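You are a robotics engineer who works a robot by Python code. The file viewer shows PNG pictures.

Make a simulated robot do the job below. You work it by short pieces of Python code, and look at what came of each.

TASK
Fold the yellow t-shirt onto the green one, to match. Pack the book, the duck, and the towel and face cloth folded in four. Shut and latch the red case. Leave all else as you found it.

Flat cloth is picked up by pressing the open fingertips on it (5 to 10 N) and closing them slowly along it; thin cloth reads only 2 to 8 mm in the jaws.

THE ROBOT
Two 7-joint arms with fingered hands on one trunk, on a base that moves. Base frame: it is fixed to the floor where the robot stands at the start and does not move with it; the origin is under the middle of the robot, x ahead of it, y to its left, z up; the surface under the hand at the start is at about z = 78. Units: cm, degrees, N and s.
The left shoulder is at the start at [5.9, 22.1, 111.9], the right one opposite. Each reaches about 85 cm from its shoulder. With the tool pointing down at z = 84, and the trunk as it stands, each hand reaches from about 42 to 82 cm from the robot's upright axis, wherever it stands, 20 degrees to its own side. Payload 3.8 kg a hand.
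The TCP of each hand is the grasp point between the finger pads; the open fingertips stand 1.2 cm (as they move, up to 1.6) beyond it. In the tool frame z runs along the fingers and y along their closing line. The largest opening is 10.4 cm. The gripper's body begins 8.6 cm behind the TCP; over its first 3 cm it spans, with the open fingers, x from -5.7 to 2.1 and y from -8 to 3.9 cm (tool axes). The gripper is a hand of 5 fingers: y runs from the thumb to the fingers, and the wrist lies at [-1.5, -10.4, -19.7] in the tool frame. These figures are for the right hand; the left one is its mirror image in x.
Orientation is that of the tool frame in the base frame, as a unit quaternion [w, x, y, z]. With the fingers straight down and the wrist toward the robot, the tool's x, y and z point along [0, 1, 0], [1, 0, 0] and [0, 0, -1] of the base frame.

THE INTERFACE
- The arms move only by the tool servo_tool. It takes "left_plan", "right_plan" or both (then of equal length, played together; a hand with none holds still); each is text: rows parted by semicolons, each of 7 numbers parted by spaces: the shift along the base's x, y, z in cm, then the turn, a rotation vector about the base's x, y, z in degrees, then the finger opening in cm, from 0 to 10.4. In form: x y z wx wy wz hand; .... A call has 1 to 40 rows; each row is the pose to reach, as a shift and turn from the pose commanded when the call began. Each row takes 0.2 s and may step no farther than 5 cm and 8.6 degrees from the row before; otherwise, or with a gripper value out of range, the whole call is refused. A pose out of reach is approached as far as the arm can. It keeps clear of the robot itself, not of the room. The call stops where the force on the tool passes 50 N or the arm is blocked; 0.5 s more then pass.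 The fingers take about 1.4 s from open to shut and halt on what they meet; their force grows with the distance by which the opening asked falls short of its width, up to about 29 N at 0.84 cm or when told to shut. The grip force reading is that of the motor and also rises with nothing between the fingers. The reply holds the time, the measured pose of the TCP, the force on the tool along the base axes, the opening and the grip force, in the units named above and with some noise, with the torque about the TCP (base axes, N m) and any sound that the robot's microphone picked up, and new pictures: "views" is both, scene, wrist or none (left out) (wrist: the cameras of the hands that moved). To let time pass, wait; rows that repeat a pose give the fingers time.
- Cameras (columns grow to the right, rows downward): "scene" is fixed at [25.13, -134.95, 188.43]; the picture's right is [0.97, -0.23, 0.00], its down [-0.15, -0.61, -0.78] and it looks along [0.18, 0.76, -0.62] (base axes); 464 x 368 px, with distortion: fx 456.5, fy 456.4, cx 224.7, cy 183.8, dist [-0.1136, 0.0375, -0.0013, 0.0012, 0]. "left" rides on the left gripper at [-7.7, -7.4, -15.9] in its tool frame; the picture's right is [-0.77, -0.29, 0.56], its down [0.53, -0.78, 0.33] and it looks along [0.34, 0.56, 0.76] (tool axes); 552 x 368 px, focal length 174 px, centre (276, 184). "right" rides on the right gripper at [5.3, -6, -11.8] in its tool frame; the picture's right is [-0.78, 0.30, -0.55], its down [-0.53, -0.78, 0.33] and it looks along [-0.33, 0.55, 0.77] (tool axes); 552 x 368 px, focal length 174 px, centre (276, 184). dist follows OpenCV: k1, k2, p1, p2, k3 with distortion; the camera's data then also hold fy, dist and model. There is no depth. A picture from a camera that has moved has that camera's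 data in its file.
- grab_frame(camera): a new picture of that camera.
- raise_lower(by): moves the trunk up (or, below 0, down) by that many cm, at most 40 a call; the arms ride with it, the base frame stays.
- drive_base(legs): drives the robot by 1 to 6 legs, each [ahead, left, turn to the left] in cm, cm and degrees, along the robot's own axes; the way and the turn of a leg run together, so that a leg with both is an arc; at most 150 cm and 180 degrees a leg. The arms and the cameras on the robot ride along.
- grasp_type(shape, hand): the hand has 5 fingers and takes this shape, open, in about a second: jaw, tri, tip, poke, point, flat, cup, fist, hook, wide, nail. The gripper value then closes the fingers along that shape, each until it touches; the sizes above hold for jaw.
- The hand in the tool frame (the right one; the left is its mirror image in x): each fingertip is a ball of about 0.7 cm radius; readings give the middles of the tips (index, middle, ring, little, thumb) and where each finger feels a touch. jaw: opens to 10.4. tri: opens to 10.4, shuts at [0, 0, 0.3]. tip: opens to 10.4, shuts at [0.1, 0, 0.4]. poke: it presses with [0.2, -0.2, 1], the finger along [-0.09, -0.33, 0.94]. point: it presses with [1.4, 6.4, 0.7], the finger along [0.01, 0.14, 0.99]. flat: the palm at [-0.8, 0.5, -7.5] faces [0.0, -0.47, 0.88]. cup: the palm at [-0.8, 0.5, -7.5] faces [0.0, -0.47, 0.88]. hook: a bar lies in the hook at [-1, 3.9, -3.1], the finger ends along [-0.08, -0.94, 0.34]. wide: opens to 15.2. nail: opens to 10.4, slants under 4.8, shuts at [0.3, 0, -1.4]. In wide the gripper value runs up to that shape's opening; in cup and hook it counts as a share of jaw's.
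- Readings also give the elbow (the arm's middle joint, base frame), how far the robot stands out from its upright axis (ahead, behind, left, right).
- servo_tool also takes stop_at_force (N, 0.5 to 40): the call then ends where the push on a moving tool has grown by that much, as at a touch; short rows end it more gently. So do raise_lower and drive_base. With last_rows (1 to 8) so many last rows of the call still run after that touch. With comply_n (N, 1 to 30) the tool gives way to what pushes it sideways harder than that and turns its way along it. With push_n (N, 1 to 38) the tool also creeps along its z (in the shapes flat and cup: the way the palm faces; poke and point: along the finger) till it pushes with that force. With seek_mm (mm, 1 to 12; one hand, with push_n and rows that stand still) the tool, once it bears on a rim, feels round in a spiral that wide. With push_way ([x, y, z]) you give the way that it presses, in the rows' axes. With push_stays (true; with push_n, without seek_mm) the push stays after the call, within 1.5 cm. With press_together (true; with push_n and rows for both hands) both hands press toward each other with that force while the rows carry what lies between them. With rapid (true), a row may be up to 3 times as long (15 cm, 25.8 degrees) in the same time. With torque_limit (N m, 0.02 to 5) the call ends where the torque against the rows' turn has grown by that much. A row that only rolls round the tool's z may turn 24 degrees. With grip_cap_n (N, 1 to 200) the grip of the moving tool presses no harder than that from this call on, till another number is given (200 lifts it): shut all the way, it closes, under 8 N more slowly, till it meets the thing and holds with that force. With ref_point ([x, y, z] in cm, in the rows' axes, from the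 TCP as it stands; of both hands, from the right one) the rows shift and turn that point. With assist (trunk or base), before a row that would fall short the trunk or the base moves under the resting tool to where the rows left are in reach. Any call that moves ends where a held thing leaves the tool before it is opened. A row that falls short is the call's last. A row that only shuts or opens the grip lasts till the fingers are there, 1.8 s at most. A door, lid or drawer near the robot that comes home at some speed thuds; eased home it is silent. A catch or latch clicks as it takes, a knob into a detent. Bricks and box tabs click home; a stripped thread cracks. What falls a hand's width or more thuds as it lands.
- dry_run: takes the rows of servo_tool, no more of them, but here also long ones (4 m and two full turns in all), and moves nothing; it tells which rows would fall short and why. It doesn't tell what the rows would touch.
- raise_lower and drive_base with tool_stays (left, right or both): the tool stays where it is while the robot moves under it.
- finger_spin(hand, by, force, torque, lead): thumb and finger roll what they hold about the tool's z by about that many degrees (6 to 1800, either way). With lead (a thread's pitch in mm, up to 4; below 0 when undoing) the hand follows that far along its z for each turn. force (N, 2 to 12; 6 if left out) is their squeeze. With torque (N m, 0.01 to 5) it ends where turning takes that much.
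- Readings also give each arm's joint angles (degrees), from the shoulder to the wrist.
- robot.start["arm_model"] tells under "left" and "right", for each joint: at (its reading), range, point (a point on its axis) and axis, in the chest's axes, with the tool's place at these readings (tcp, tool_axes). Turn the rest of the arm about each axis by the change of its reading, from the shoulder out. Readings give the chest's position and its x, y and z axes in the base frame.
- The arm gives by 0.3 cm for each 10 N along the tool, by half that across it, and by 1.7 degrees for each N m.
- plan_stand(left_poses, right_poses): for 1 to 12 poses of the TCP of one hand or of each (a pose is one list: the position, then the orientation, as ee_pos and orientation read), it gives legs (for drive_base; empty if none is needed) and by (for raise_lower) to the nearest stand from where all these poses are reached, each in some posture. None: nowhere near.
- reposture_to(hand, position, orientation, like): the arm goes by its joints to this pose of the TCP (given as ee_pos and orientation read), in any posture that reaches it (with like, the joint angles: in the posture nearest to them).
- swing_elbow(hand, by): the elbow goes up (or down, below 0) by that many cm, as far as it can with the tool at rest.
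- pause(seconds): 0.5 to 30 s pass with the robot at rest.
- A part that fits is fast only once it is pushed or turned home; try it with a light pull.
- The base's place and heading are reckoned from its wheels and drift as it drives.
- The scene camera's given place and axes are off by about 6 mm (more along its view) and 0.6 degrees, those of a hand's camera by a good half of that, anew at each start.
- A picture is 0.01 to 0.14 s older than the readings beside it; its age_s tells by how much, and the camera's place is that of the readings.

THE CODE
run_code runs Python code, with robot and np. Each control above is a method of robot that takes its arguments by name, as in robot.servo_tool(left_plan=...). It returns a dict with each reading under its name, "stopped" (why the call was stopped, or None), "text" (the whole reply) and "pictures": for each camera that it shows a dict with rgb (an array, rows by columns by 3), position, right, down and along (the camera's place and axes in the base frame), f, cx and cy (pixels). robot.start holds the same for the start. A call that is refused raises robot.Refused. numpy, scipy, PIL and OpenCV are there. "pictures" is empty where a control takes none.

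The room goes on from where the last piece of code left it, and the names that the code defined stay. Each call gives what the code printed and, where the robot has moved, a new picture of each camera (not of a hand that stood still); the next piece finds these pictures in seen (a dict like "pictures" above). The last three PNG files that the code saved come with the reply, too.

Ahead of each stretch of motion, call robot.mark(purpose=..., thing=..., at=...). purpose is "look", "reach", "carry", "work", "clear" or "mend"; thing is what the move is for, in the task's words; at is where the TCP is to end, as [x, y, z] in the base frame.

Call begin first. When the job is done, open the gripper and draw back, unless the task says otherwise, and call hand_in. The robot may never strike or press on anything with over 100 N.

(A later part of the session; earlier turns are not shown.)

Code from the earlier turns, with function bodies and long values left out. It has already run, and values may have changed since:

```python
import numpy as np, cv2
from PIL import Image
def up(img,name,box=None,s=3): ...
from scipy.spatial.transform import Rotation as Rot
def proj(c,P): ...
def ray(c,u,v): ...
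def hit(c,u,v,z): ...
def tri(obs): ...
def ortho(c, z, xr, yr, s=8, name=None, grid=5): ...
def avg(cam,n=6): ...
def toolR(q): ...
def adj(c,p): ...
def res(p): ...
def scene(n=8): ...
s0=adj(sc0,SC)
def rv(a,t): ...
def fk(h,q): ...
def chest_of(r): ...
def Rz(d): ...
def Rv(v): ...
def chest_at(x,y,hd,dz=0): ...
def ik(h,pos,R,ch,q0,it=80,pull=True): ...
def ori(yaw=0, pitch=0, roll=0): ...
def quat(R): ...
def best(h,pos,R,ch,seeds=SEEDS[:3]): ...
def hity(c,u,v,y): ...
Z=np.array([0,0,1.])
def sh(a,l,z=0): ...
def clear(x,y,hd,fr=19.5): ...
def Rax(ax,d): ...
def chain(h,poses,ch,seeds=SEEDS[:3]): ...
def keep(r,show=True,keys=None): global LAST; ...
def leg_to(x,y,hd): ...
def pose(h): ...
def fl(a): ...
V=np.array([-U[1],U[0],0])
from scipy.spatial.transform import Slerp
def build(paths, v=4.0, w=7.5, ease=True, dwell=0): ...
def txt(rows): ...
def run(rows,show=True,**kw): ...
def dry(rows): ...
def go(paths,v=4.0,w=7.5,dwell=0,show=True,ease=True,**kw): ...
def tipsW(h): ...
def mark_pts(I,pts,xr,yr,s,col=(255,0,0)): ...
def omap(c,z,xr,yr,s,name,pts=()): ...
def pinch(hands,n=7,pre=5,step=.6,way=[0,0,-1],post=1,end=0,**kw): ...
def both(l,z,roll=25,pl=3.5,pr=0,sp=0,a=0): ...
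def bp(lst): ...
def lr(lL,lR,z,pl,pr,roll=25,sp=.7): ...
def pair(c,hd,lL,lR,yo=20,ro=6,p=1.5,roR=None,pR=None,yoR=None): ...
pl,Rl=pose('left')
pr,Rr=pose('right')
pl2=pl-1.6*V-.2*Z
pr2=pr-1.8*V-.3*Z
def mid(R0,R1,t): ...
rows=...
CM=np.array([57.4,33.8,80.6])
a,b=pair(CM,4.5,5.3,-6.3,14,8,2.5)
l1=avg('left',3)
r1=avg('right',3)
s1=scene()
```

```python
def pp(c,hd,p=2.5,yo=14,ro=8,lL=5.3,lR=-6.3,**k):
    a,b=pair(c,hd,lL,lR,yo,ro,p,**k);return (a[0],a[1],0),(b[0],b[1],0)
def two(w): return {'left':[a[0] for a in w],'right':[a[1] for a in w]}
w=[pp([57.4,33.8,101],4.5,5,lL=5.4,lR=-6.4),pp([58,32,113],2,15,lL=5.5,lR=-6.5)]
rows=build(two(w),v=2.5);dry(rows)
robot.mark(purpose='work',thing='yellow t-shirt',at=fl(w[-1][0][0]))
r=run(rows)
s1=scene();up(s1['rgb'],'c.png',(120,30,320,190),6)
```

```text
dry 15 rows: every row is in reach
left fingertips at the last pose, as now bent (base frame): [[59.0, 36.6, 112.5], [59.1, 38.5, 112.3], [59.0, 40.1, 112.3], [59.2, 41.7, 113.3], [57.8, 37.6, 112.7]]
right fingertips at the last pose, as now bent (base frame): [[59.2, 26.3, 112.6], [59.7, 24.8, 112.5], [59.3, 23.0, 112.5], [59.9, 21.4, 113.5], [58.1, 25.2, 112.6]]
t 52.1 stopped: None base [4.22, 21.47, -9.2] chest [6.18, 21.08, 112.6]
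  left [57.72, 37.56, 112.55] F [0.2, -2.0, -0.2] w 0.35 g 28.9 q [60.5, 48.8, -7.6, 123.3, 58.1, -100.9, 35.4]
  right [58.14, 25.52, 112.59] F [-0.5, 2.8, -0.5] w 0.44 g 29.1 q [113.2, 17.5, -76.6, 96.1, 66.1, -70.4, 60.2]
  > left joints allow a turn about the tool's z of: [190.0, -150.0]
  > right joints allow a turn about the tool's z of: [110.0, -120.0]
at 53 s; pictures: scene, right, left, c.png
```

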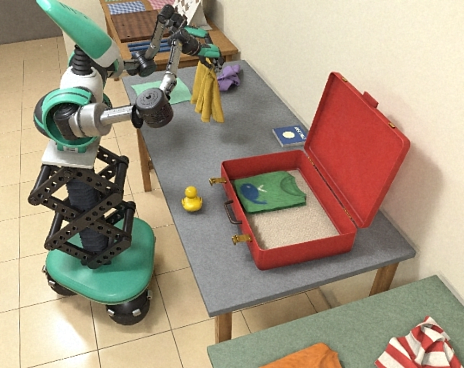

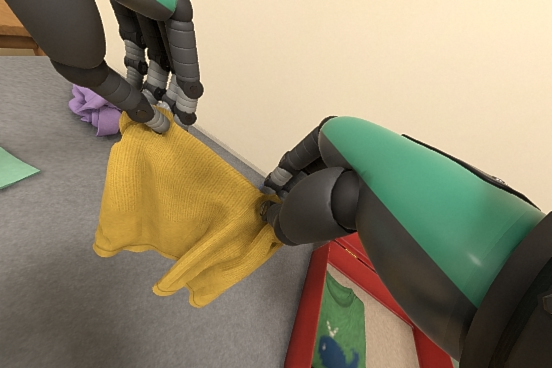

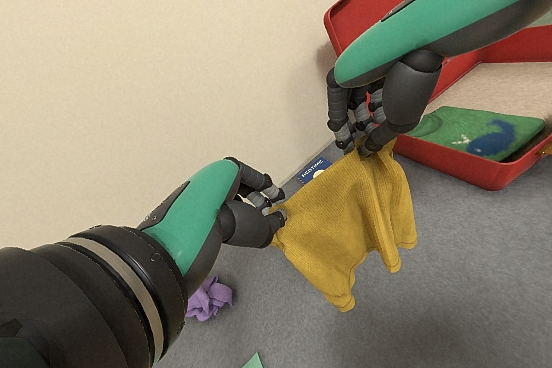

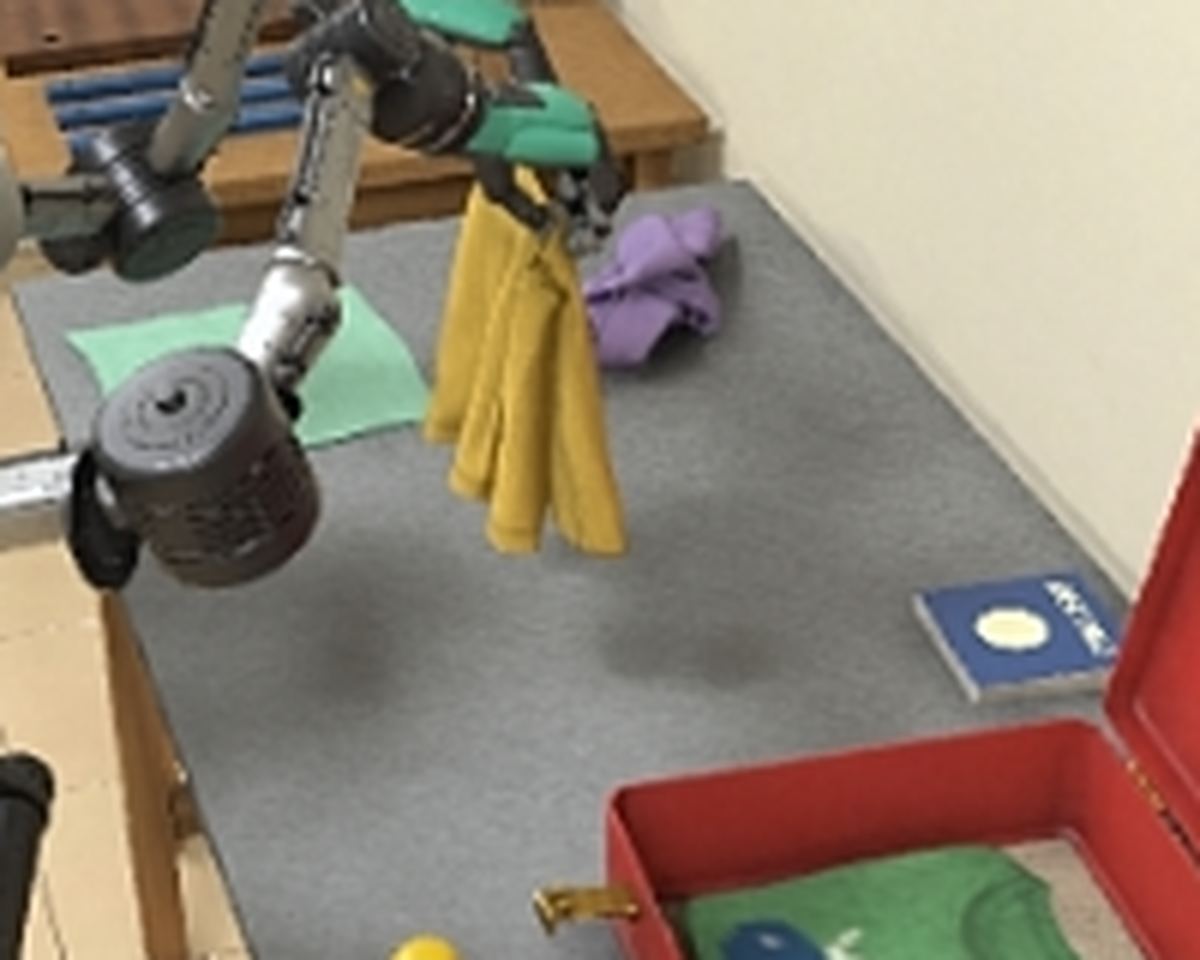

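```python
l1=avg('left',3);r1=avg('right',3)
up(l1['rgb'],'a.png',(250,70,552,330),4);up(r1['rgb'],'b.png',(60,80,460,368),3.4);ortho(l1,80.2,(45,100),(-35,15),18,'o1.png')
```

```text
at 53 s; pictures: a.png, b.png, o1.png
```

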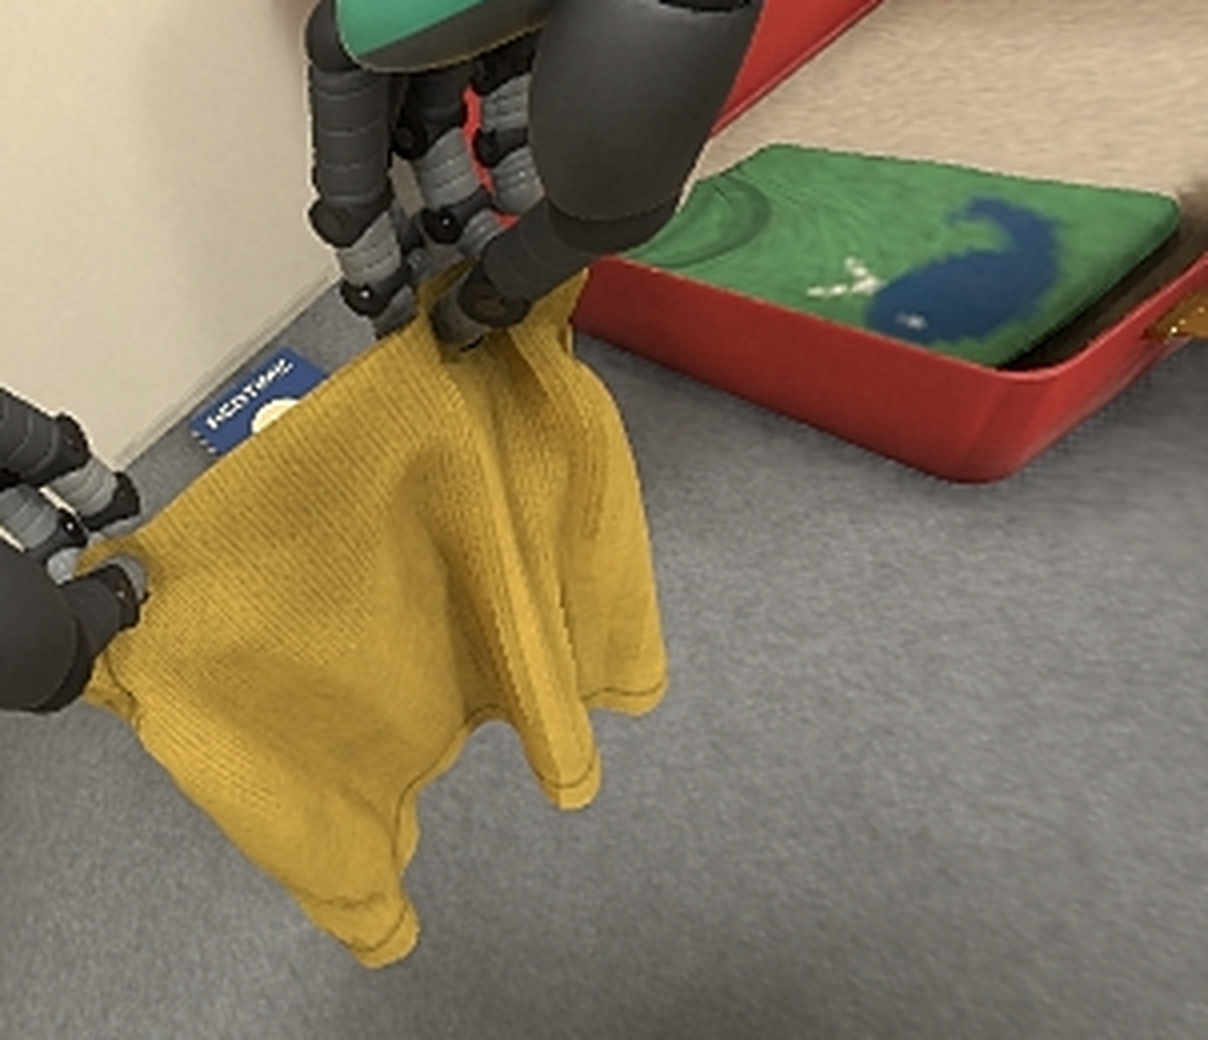

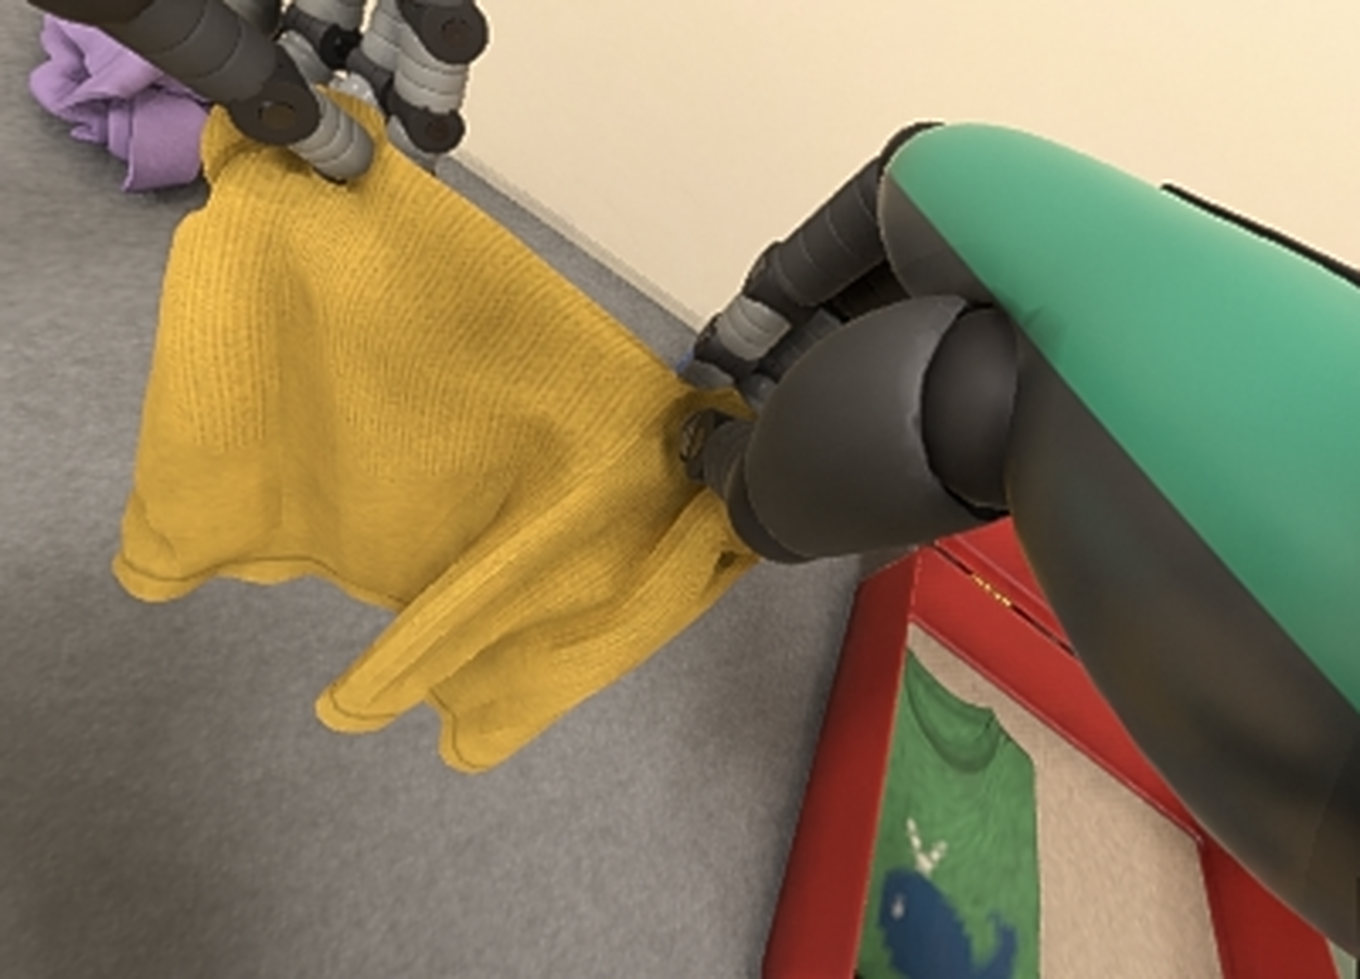

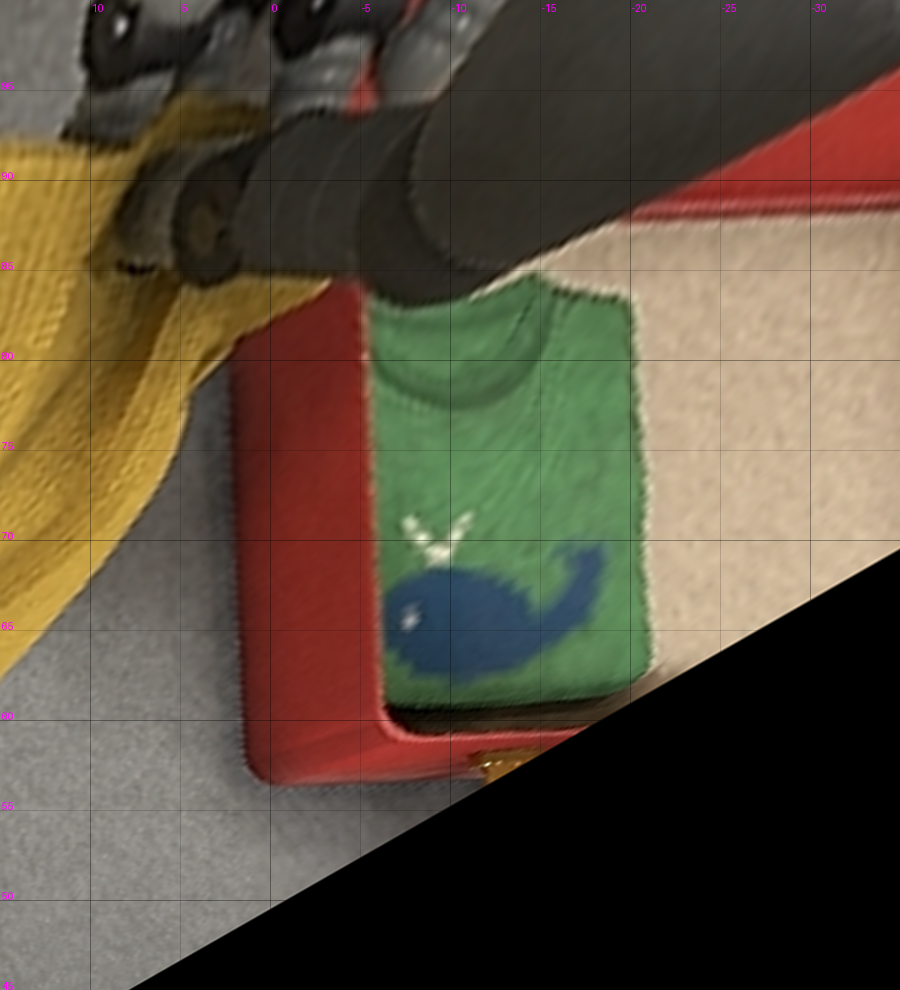

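```python
print(clear(9.5,-5,4))
robot.mark(purpose='carry',thing='yellow t-shirt',at=[59,23,112.6])
r=keep(robot.drive_base(legs=[leg_to(9.5,-5,4)]))
l1=avg('left',3);r1=avg('right',3);s1=scene()
ortho(l1,80.2,(45,100),(-50,15),16,'o1.png');ortho(r1,80.2,(45,100),(-50,15),16,'o2.png');up(s1['rgb'],'c.png',(120,30,350,220),5)
```

```text
3.7884153171162196
t 55.4 stopped: None base [9.35, -5.55, 3.7] chest [11.75, -5.37, 112.58]
  left [58.38, 22.07, 112.63] F [0.8, -2.1, -0.3] w 0.35 g 28.7 q [60.6, 48.7, -7.7, 123.2, 58.1, -100.9, 35.4]
  right [61.42, 10.46, 112.6] F [-0.9, 2.3, -0.4] w 0.44 g 28.8 q [113.2, 17.5, -76.6, 96.1, 66.1, -70.4, 60.2]
at 56 s; pictures: scene, right, left, o1.png, o2.png, c.png
```

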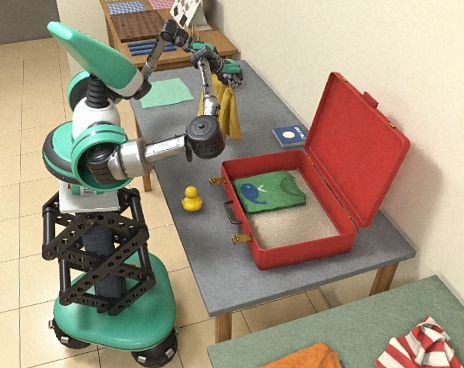

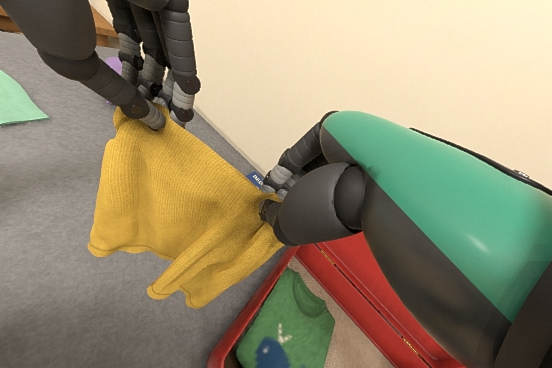

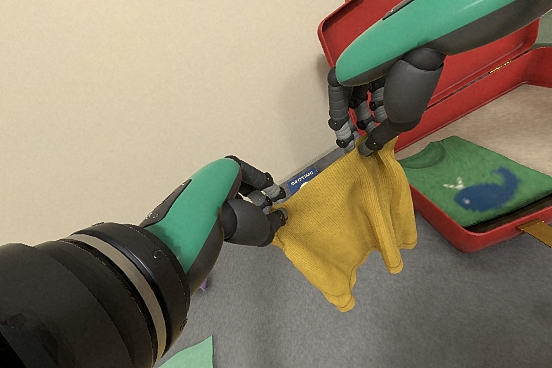

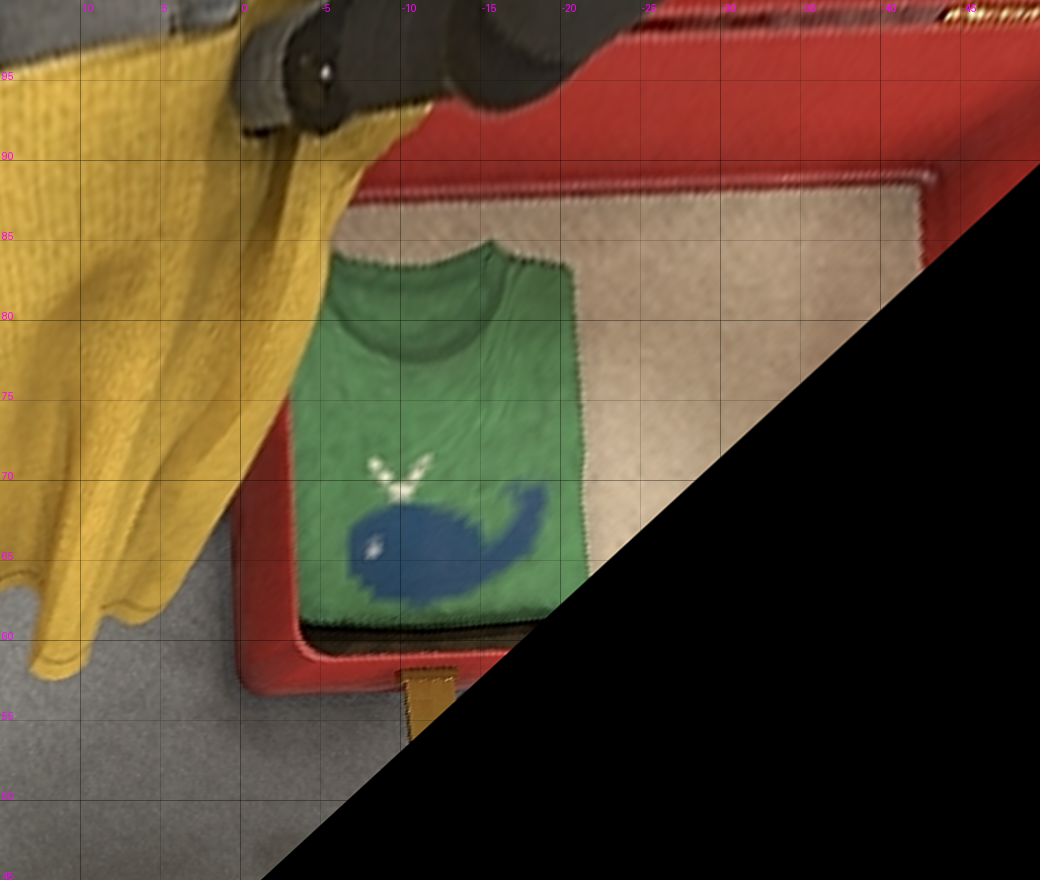

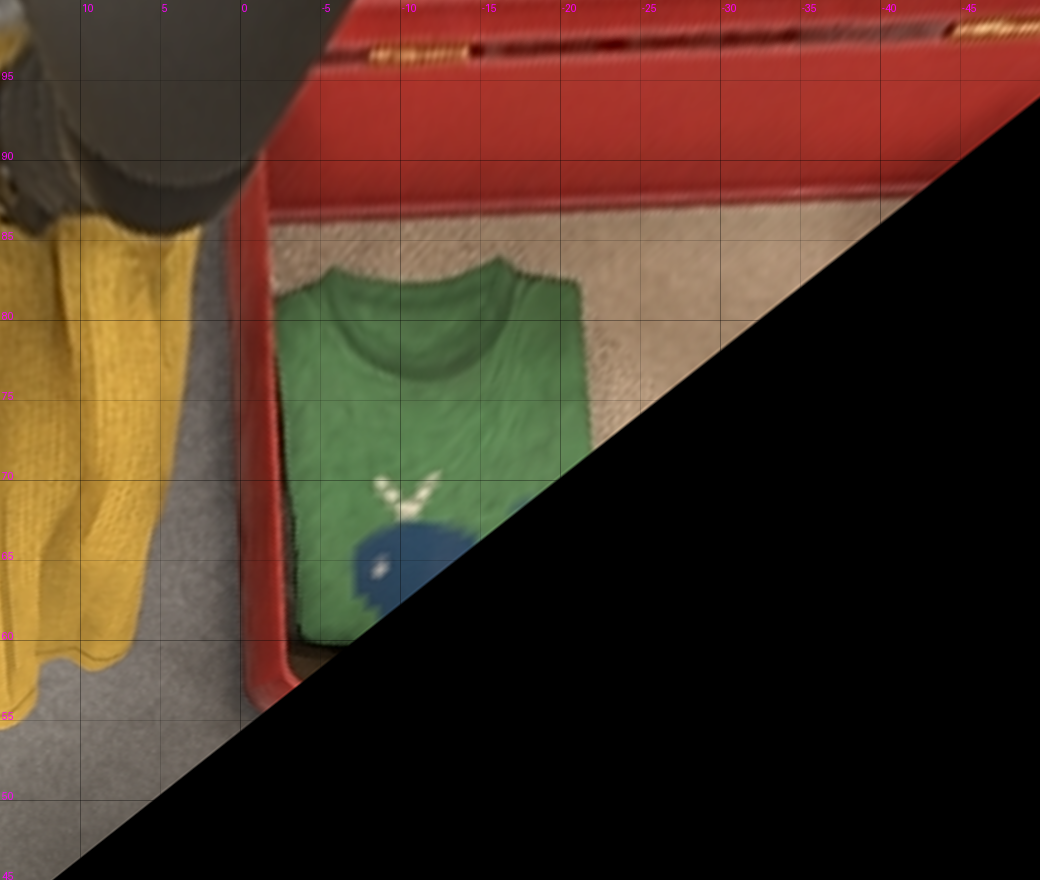

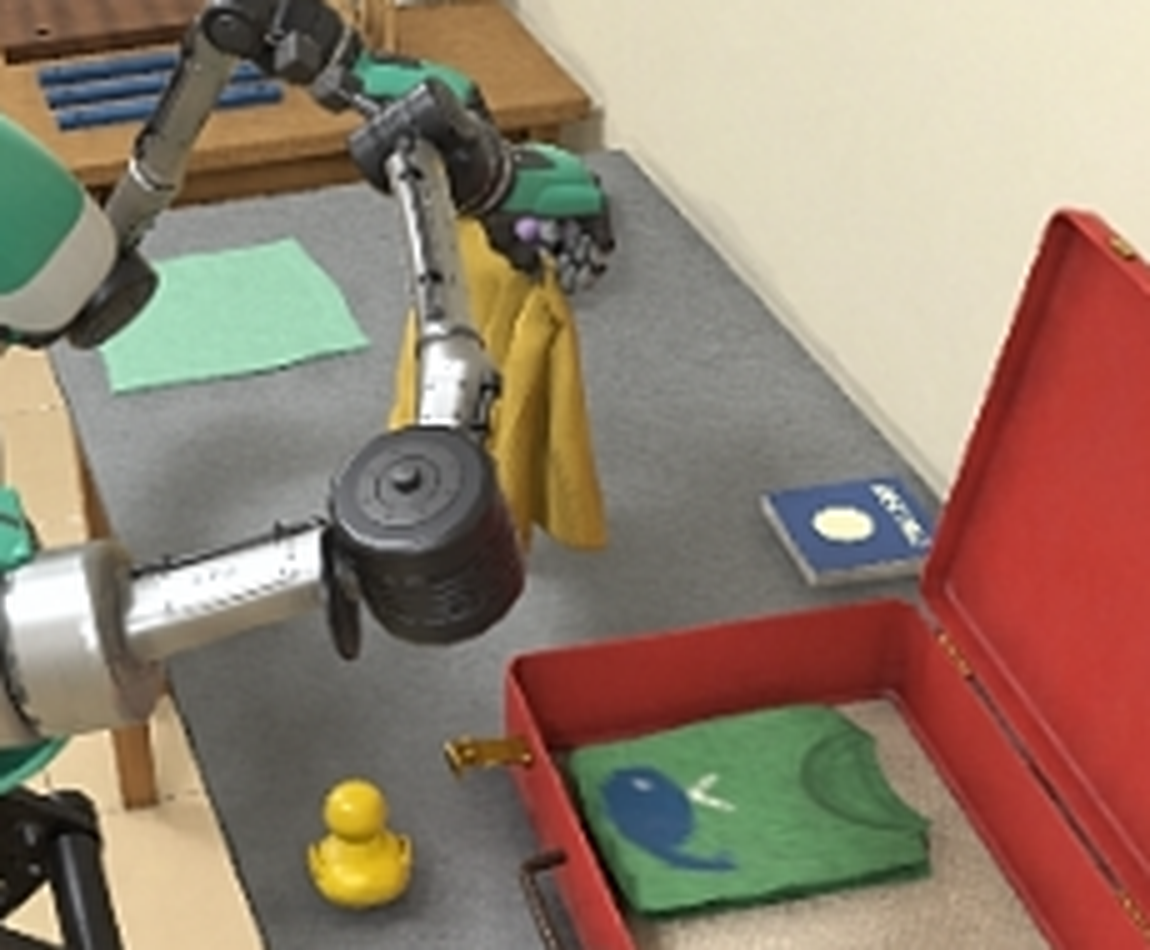

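```python
def side(ims,name):
    W=sum(i.width for i in ims);H=max(i.height for i in ims);o=Image.new('RGB',(W,H));x=0
    for i in ims:o.paste(i,(x,0));x+=i.width
    o.save(name)
side([ortho(c,87.3,(48,98),(-25,8),14) for c in (l1,r1,s1)],'o1.png')
for n,a,b in [('hemL',(345,311),(103,256)),('wave',(395,272),(153,298)),('hemR',(410,248),(196,307))]:
    print(n,tri([(l1,*a),(r1,*b)]))
print(hity(s1,605/5+120,546/5+30,7))
# lid top
for n,(u,v) in {'lidTL':(812,60),'lidTR':(1200,410),'hingeL':(690,470),'tab':(1005,185)}.items():
    print(n,[np.round(hity(s0,u/5+170-.5,v/5+60-.5,y),1) for y in {'lidTL':(-1,-2),'lidTR':(-45,-46),'hingeL':(-3,-4),'tab':(-23,-24)}[n]])
```

```text
hemL (array([52.49101016, 23.93763717, 85.81710129]), [0.7118883092447775, 0.7118883092447729])
wave (array([54.0864636 , 12.98993178, 92.82180634]), [0.7614868355485325, 0.7614868355485365])
hemR (array([58.33908087,  7.92605195, 86.94469264]), [0.6462095832380604, 0.6462095832380803])
[65.98886195  7.         90.43710416]
lidTL [array([ 95.8,  -1. , 119.6]), array([ 95.2,  -2. , 120.1])]
lidTR [array([100.1, -45. , 118.5]), array([ 99.3, -46. , 119.3])]
hingeL [array([90. , -3. , 86.9]), array([89.5, -4. , 87.6])]
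tab [array([ 98.9, -23. , 121.1]), array([ 98.2, -24. , 121.7])]
at 56 s; pictures: o1.png
```

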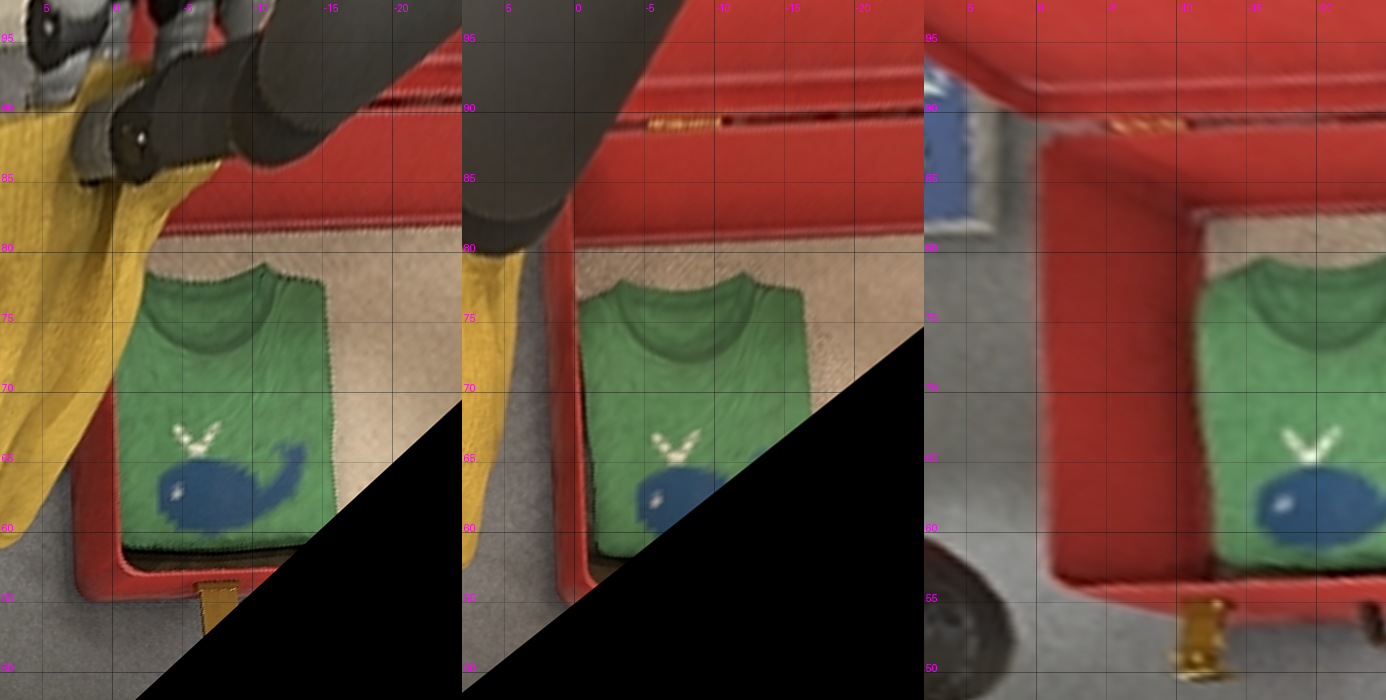

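```python
k=dict(lL=5.35,lR=-6.35)
w=[pp([68,7,115.5],9,18,**k),pp([79,-10,115],3,22,ro=5,roR=11,**k),pp([81.5,-11.7,110],2,24,ro=3,roR=13,**k),pp([85,-11.6,104.5],2,24,ro=2,roR=14,**k)]
rows=build(two(w),v=[3,3,2,1.6]);dry(rows)
w2=[pp([79.5,-11.8,100.3],2,18,ro=2,roR=14,**k),pp([70,-12.1,92.5],2,7,ro=1,roR=15,**k),pp([62.3,-12.4,85],2,-5,ro=0,roR=16,**k)]
dry(build(two(w+w2)))
```

```text
dry 20 rows: every row is in reach
left fingertips at the last pose, as now bent (base frame): [[85.9, -7.4, 104.5], [85.9, -5.3, 104.4], [85.8, -3.5, 104.5], [85.8, -2.1, 105.6], [84.9, -6.4, 104.6]]
right fingertips at the last pose, as now bent (base frame): [[86.2, -17.1, 104.7], [86.8, -18.5, 104.4], [86.4, -20.3, 104.2], [86.9, -22.0, 105.0], [85.2, -18.1, 104.4]]
dry 21 rows: every row is in reach
left fingertips at the last pose, as now bent (base frame): [[63.1, -8.1, 84.3], [63.1, -6.1, 84.6], [63.1, -4.3, 84.9], [63.6, -3.0, 86.1], [62.2, -7.2, 85.0]]
right fingertips at the last pose, as now bent (base frame): [[63.5, -17.9, 84.6], [63.8, -19.3, 84.2], [63.5, -21.2, 84.5], [64.4, -22.7, 85.1], [62.4, -18.9, 85.0]]
at 57 s; pictures: scene
```

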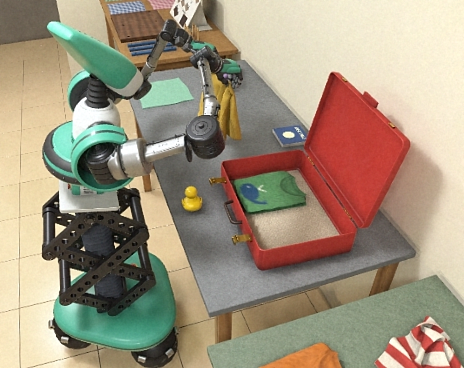

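```python
robot.mark(purpose='carry',thing='yellow t-shirt',at=fl(w[-1][0][0]))
r=run(rows)
s1=scene();up(s1['rgb'],'c.png',(200,60,380,250),6)
```

```text
t 61.6 stopped: None base [9.34, -5.51, 3.7] chest [11.74, -5.23, 112.53]
  left [84.74, -6.14, 104.38] F [-0.1, -0.5, -0.4] w 0.32 g 28.9 q [84.5, 1.4, -47.3, 59.3, 26.0, -59.2, 29.3]
  right [85.27, -17.77, 104.43] F [-0.3, 1.2, -0.4] w 0.41 g 29.1 q [95.0, 41.9, -72.4, 72.0, 76.7, -40.3, 20.0]
  > left joints allow a turn about the tool's z of: [50.0, -60.0]
  > right joints allow a turn about the tool's z of: [100.0, -50.0]
at 62 s; pictures: scene, right, left, c.png
```

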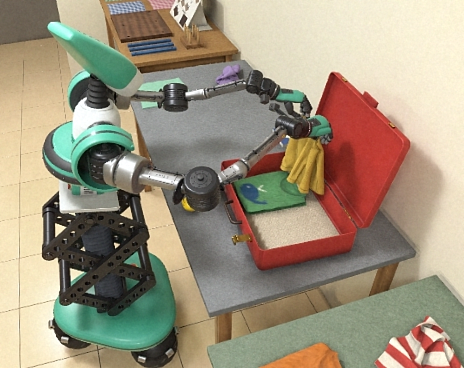

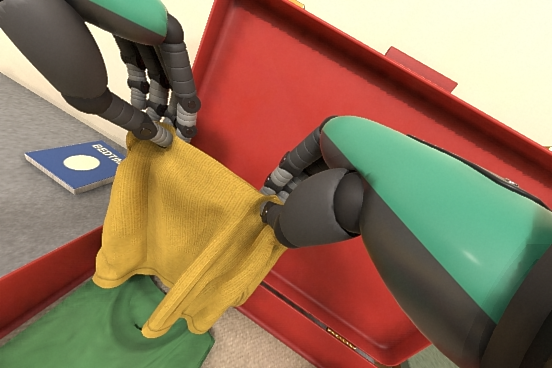

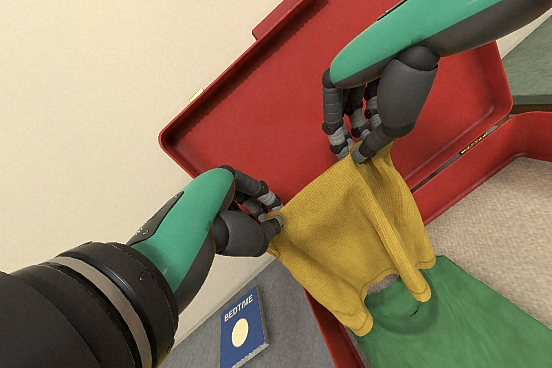

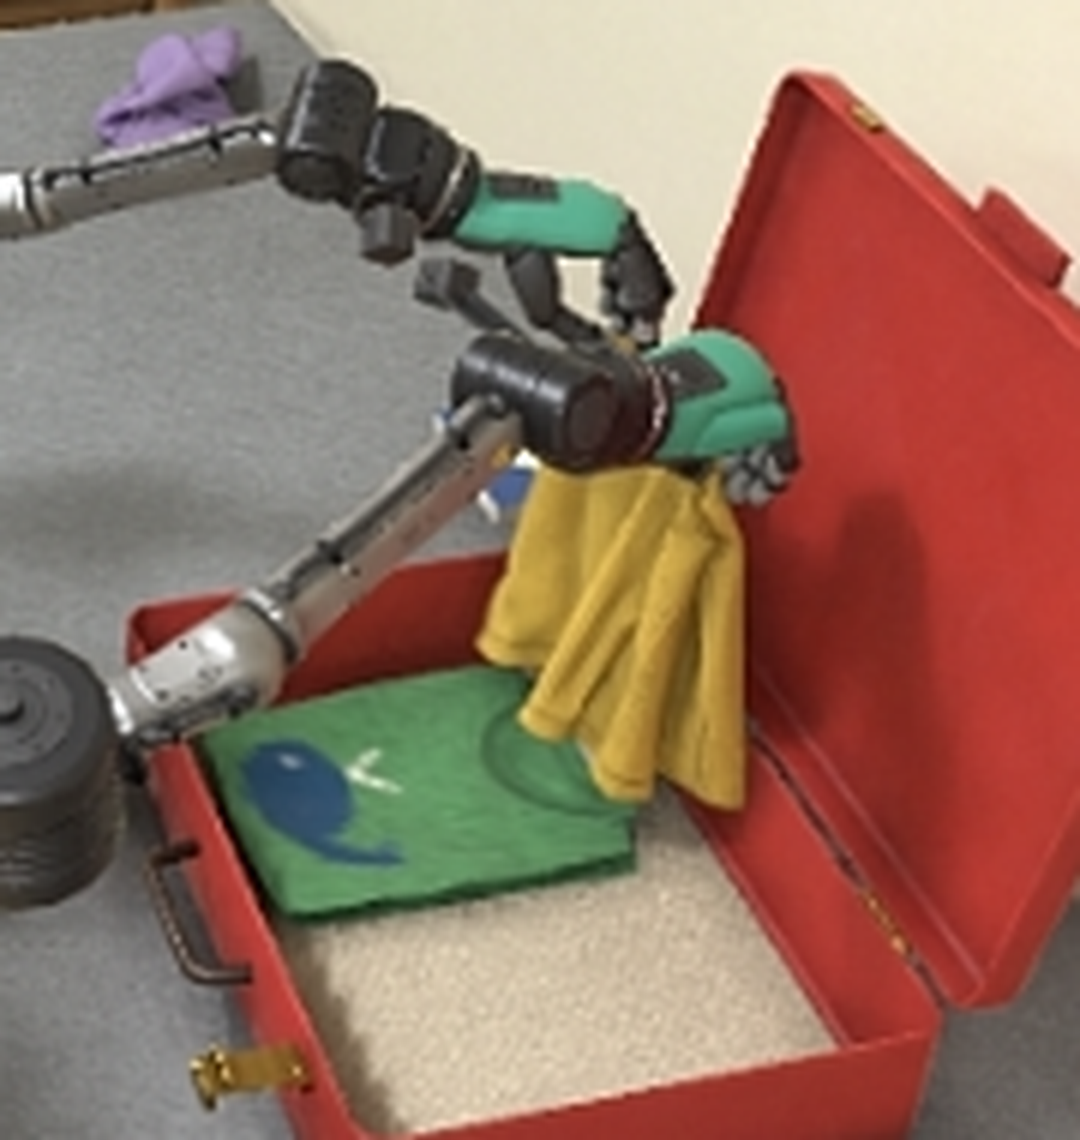

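```python
w2=[pp([82.5,-11.7,102.2],2,21,ro=2,roR=14,**k),pp([77,-11.9,97],2,14,ro=2,roR=14,**k),pp([70,-12.1,91],2,5,ro=1,roR=15,**k),pp([63.2,-12.4,85.5],2,-5,ro=0,roR=16,**k)]
robot.mark(purpose='carry',thing='yellow t-shirt',at=fl(w2[-1][0][0]))
r=go(two(w2),v=1.6)
s1=scene();up(s1['rgb'],'c.png',(200,90,380,250),6);l1=avg('left',3);r1=avg('right',3)
up(l1['rgb'],'a.png',s=2.4);up(r1['rgb'],'b.png',s=2.4)
```

```text
t 67.1 stopped: None base [9.34, -5.51, 3.7] chest [11.72, -5.23, 112.58]
  left [63.08, -7.08, 85.56] F [0.5, -1.2, 0.6] w 0.32 g 29.4 q [61.6, 12.0, -56.7, 96.1, 28.0, -90.4, 44.5]
  right [63.35, -18.89, 85.57] F [0.1, 1.4, -0.4] w 0.16 g 29.1 q [81.3, 63.8, -80.0, 110.2, 72.2, -51.9, 42.6]
  > left joints allow a turn about the tool's z of: [120.0, -50.0]
  > right joints allow a turn about the tool's z of: [160.0, -180.0]
at 67 s; pictures: scene, right, left, c.png, a.png, b.png
```

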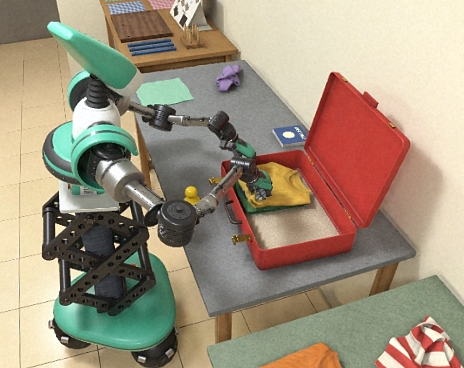

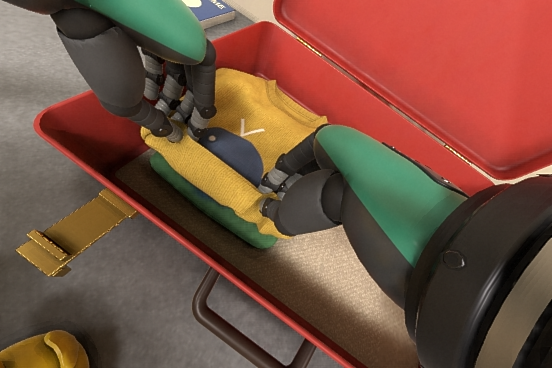

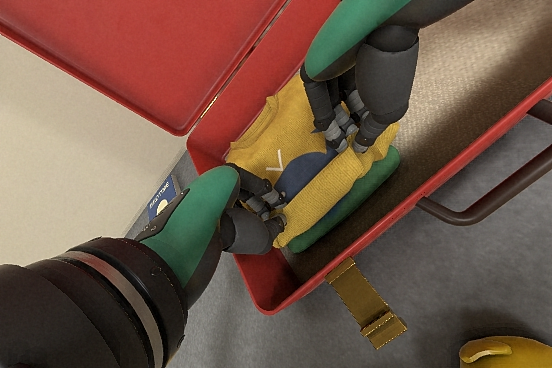

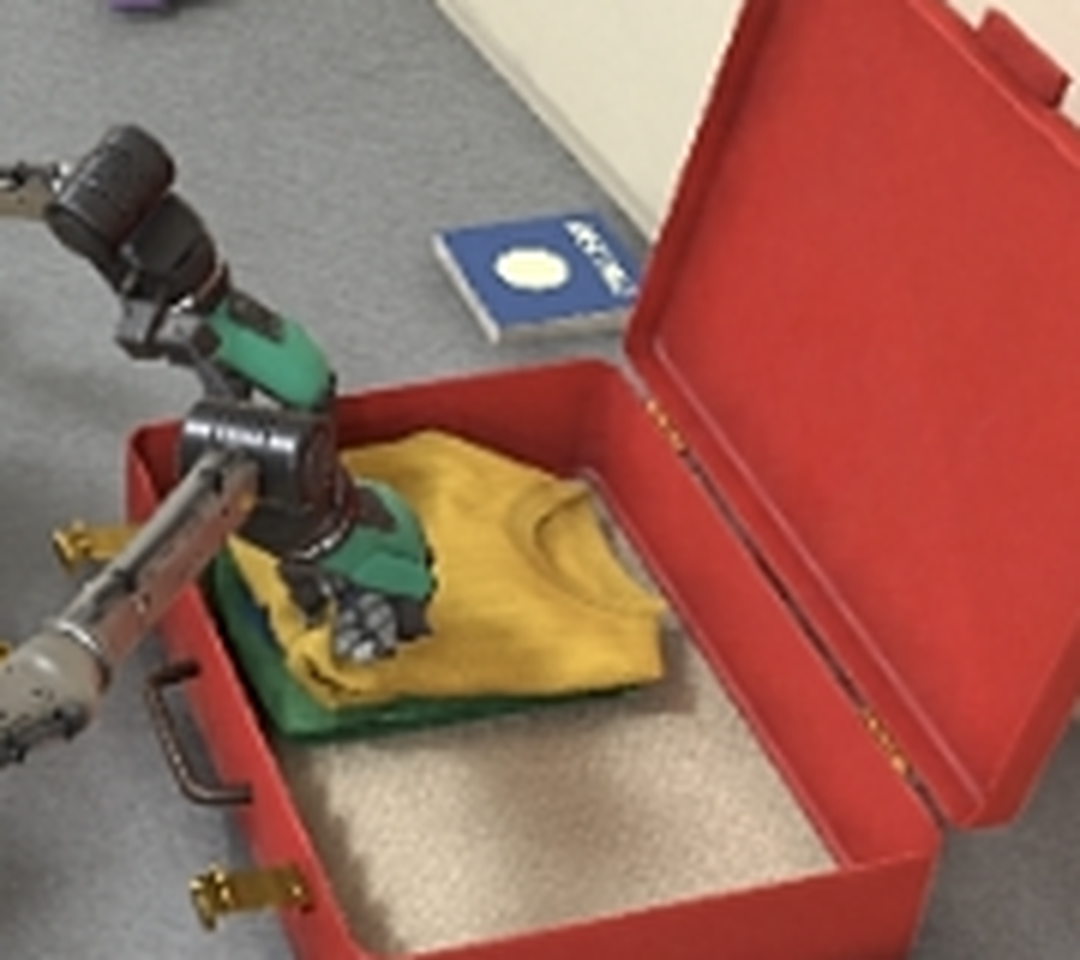

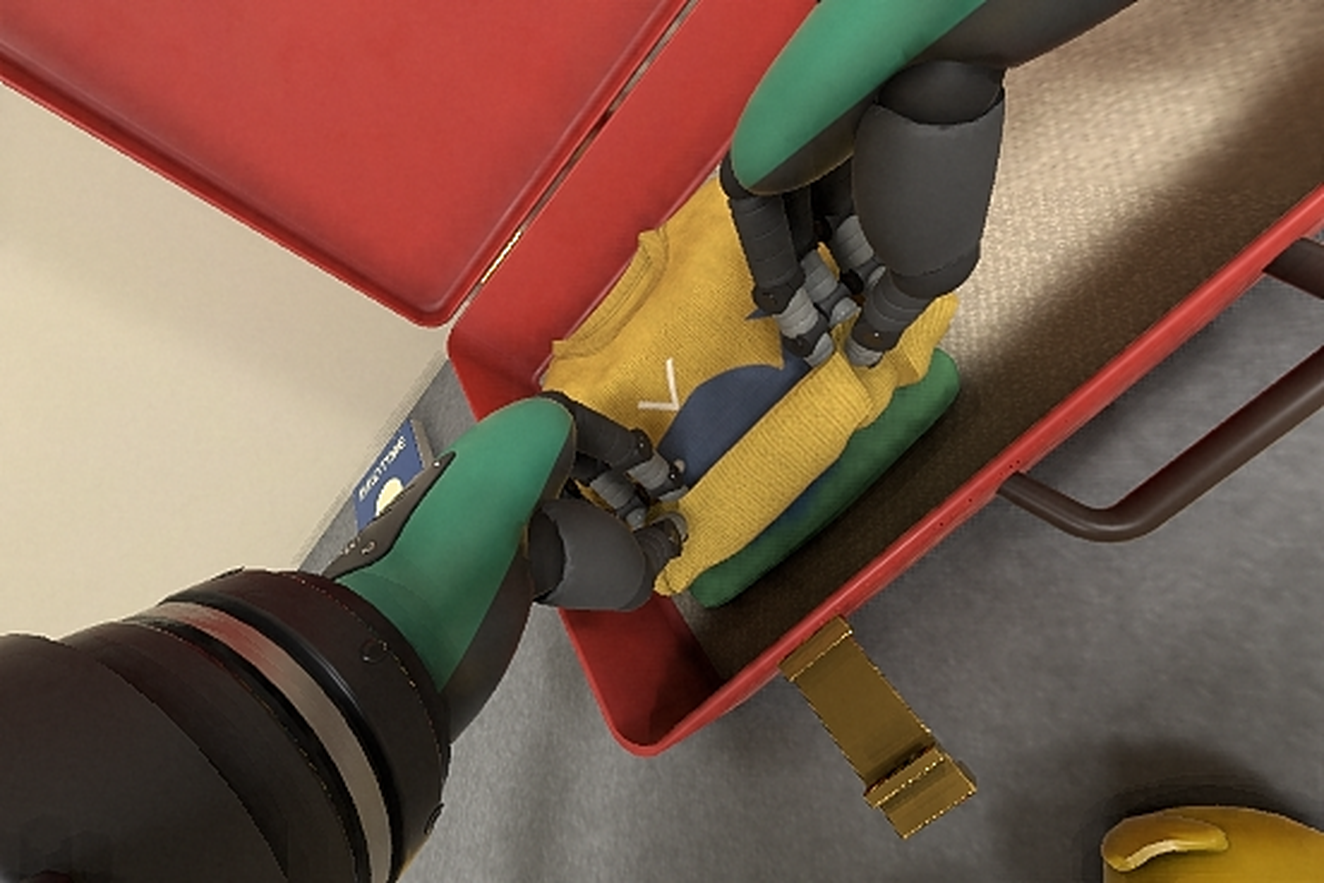

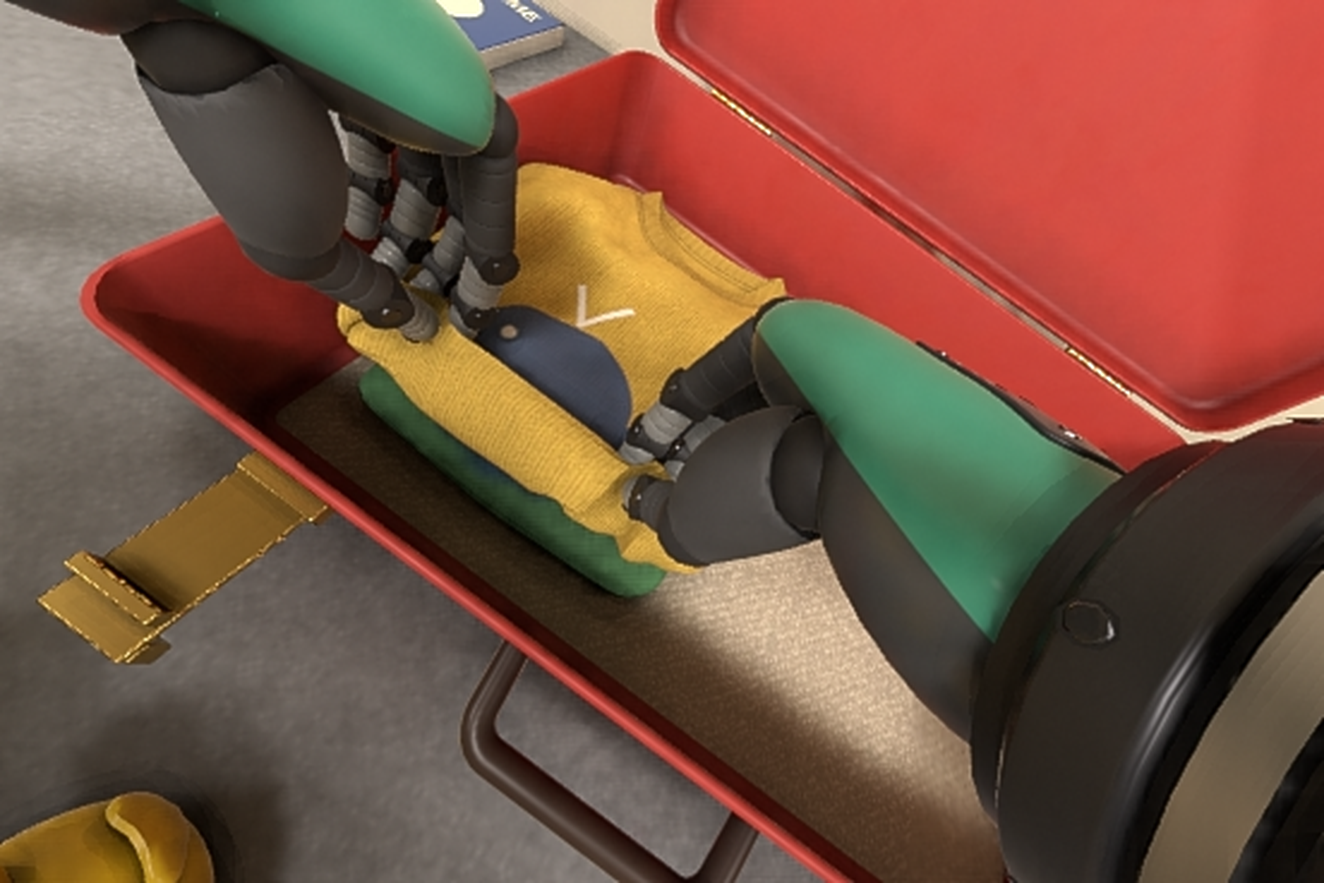

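```python
side([ortho(c,81.5,(52,92),(-30,3),14) for c in (l1,r1,s1)],'o1.png')
print(tri([(l1,650/2.4,233/2.4),(r1,782/2.4,280/2.4),(s1,667/6+200,610/6+90)]),tri([(l1,554/2.4,342/2.4),(r1,662/2.4,193/2.4),(s1,588/6+200,484/6+90)]))
print('rimcorner',tri([(l1,648/2.4,748/2.4),(r1,90/2.4,297/2.4)]))
print('latch hinge',tri([(l1,783/2.4,668/2.4),(r1,238/2.4,468/2.4)]),'latch tip',tri([(l1,905/2.4,836/2.4),(r1,38/2.4,600/2.4)]),tri([(l1,976/2.4,792/2.4),(r1,117/2.4,662/2.4)]))
```

```text
(array([ 86.76196428, -17.26549109,  80.42102618]), [0.3033261039902724, 0.6194293859800206, 0.36050284602167615]) (array([85.79553327, -5.39853676, 81.16259261]), [0.16608459733773462, 0.2358199673754431, 0.09527914565300426])
rimcorner (array([56.33610331, -5.15154707, 90.74541052]), [0.22451155613317364, 0.2245115561331838])
latch hinge (array([55.71058179, -9.40478948, 88.72866013]), [0.5649109472484133, 0.5649109472484092]) latch tip (array([51.45258674, -9.4711569 , 88.62198389]), [0.44787342520771145, 0.4478734252077174]) (array([ 51.33546194, -11.44917546,  88.09359345]), [0.4657584298753478, 0.46575842987534266])
at 67 s; pictures: o1.png
```

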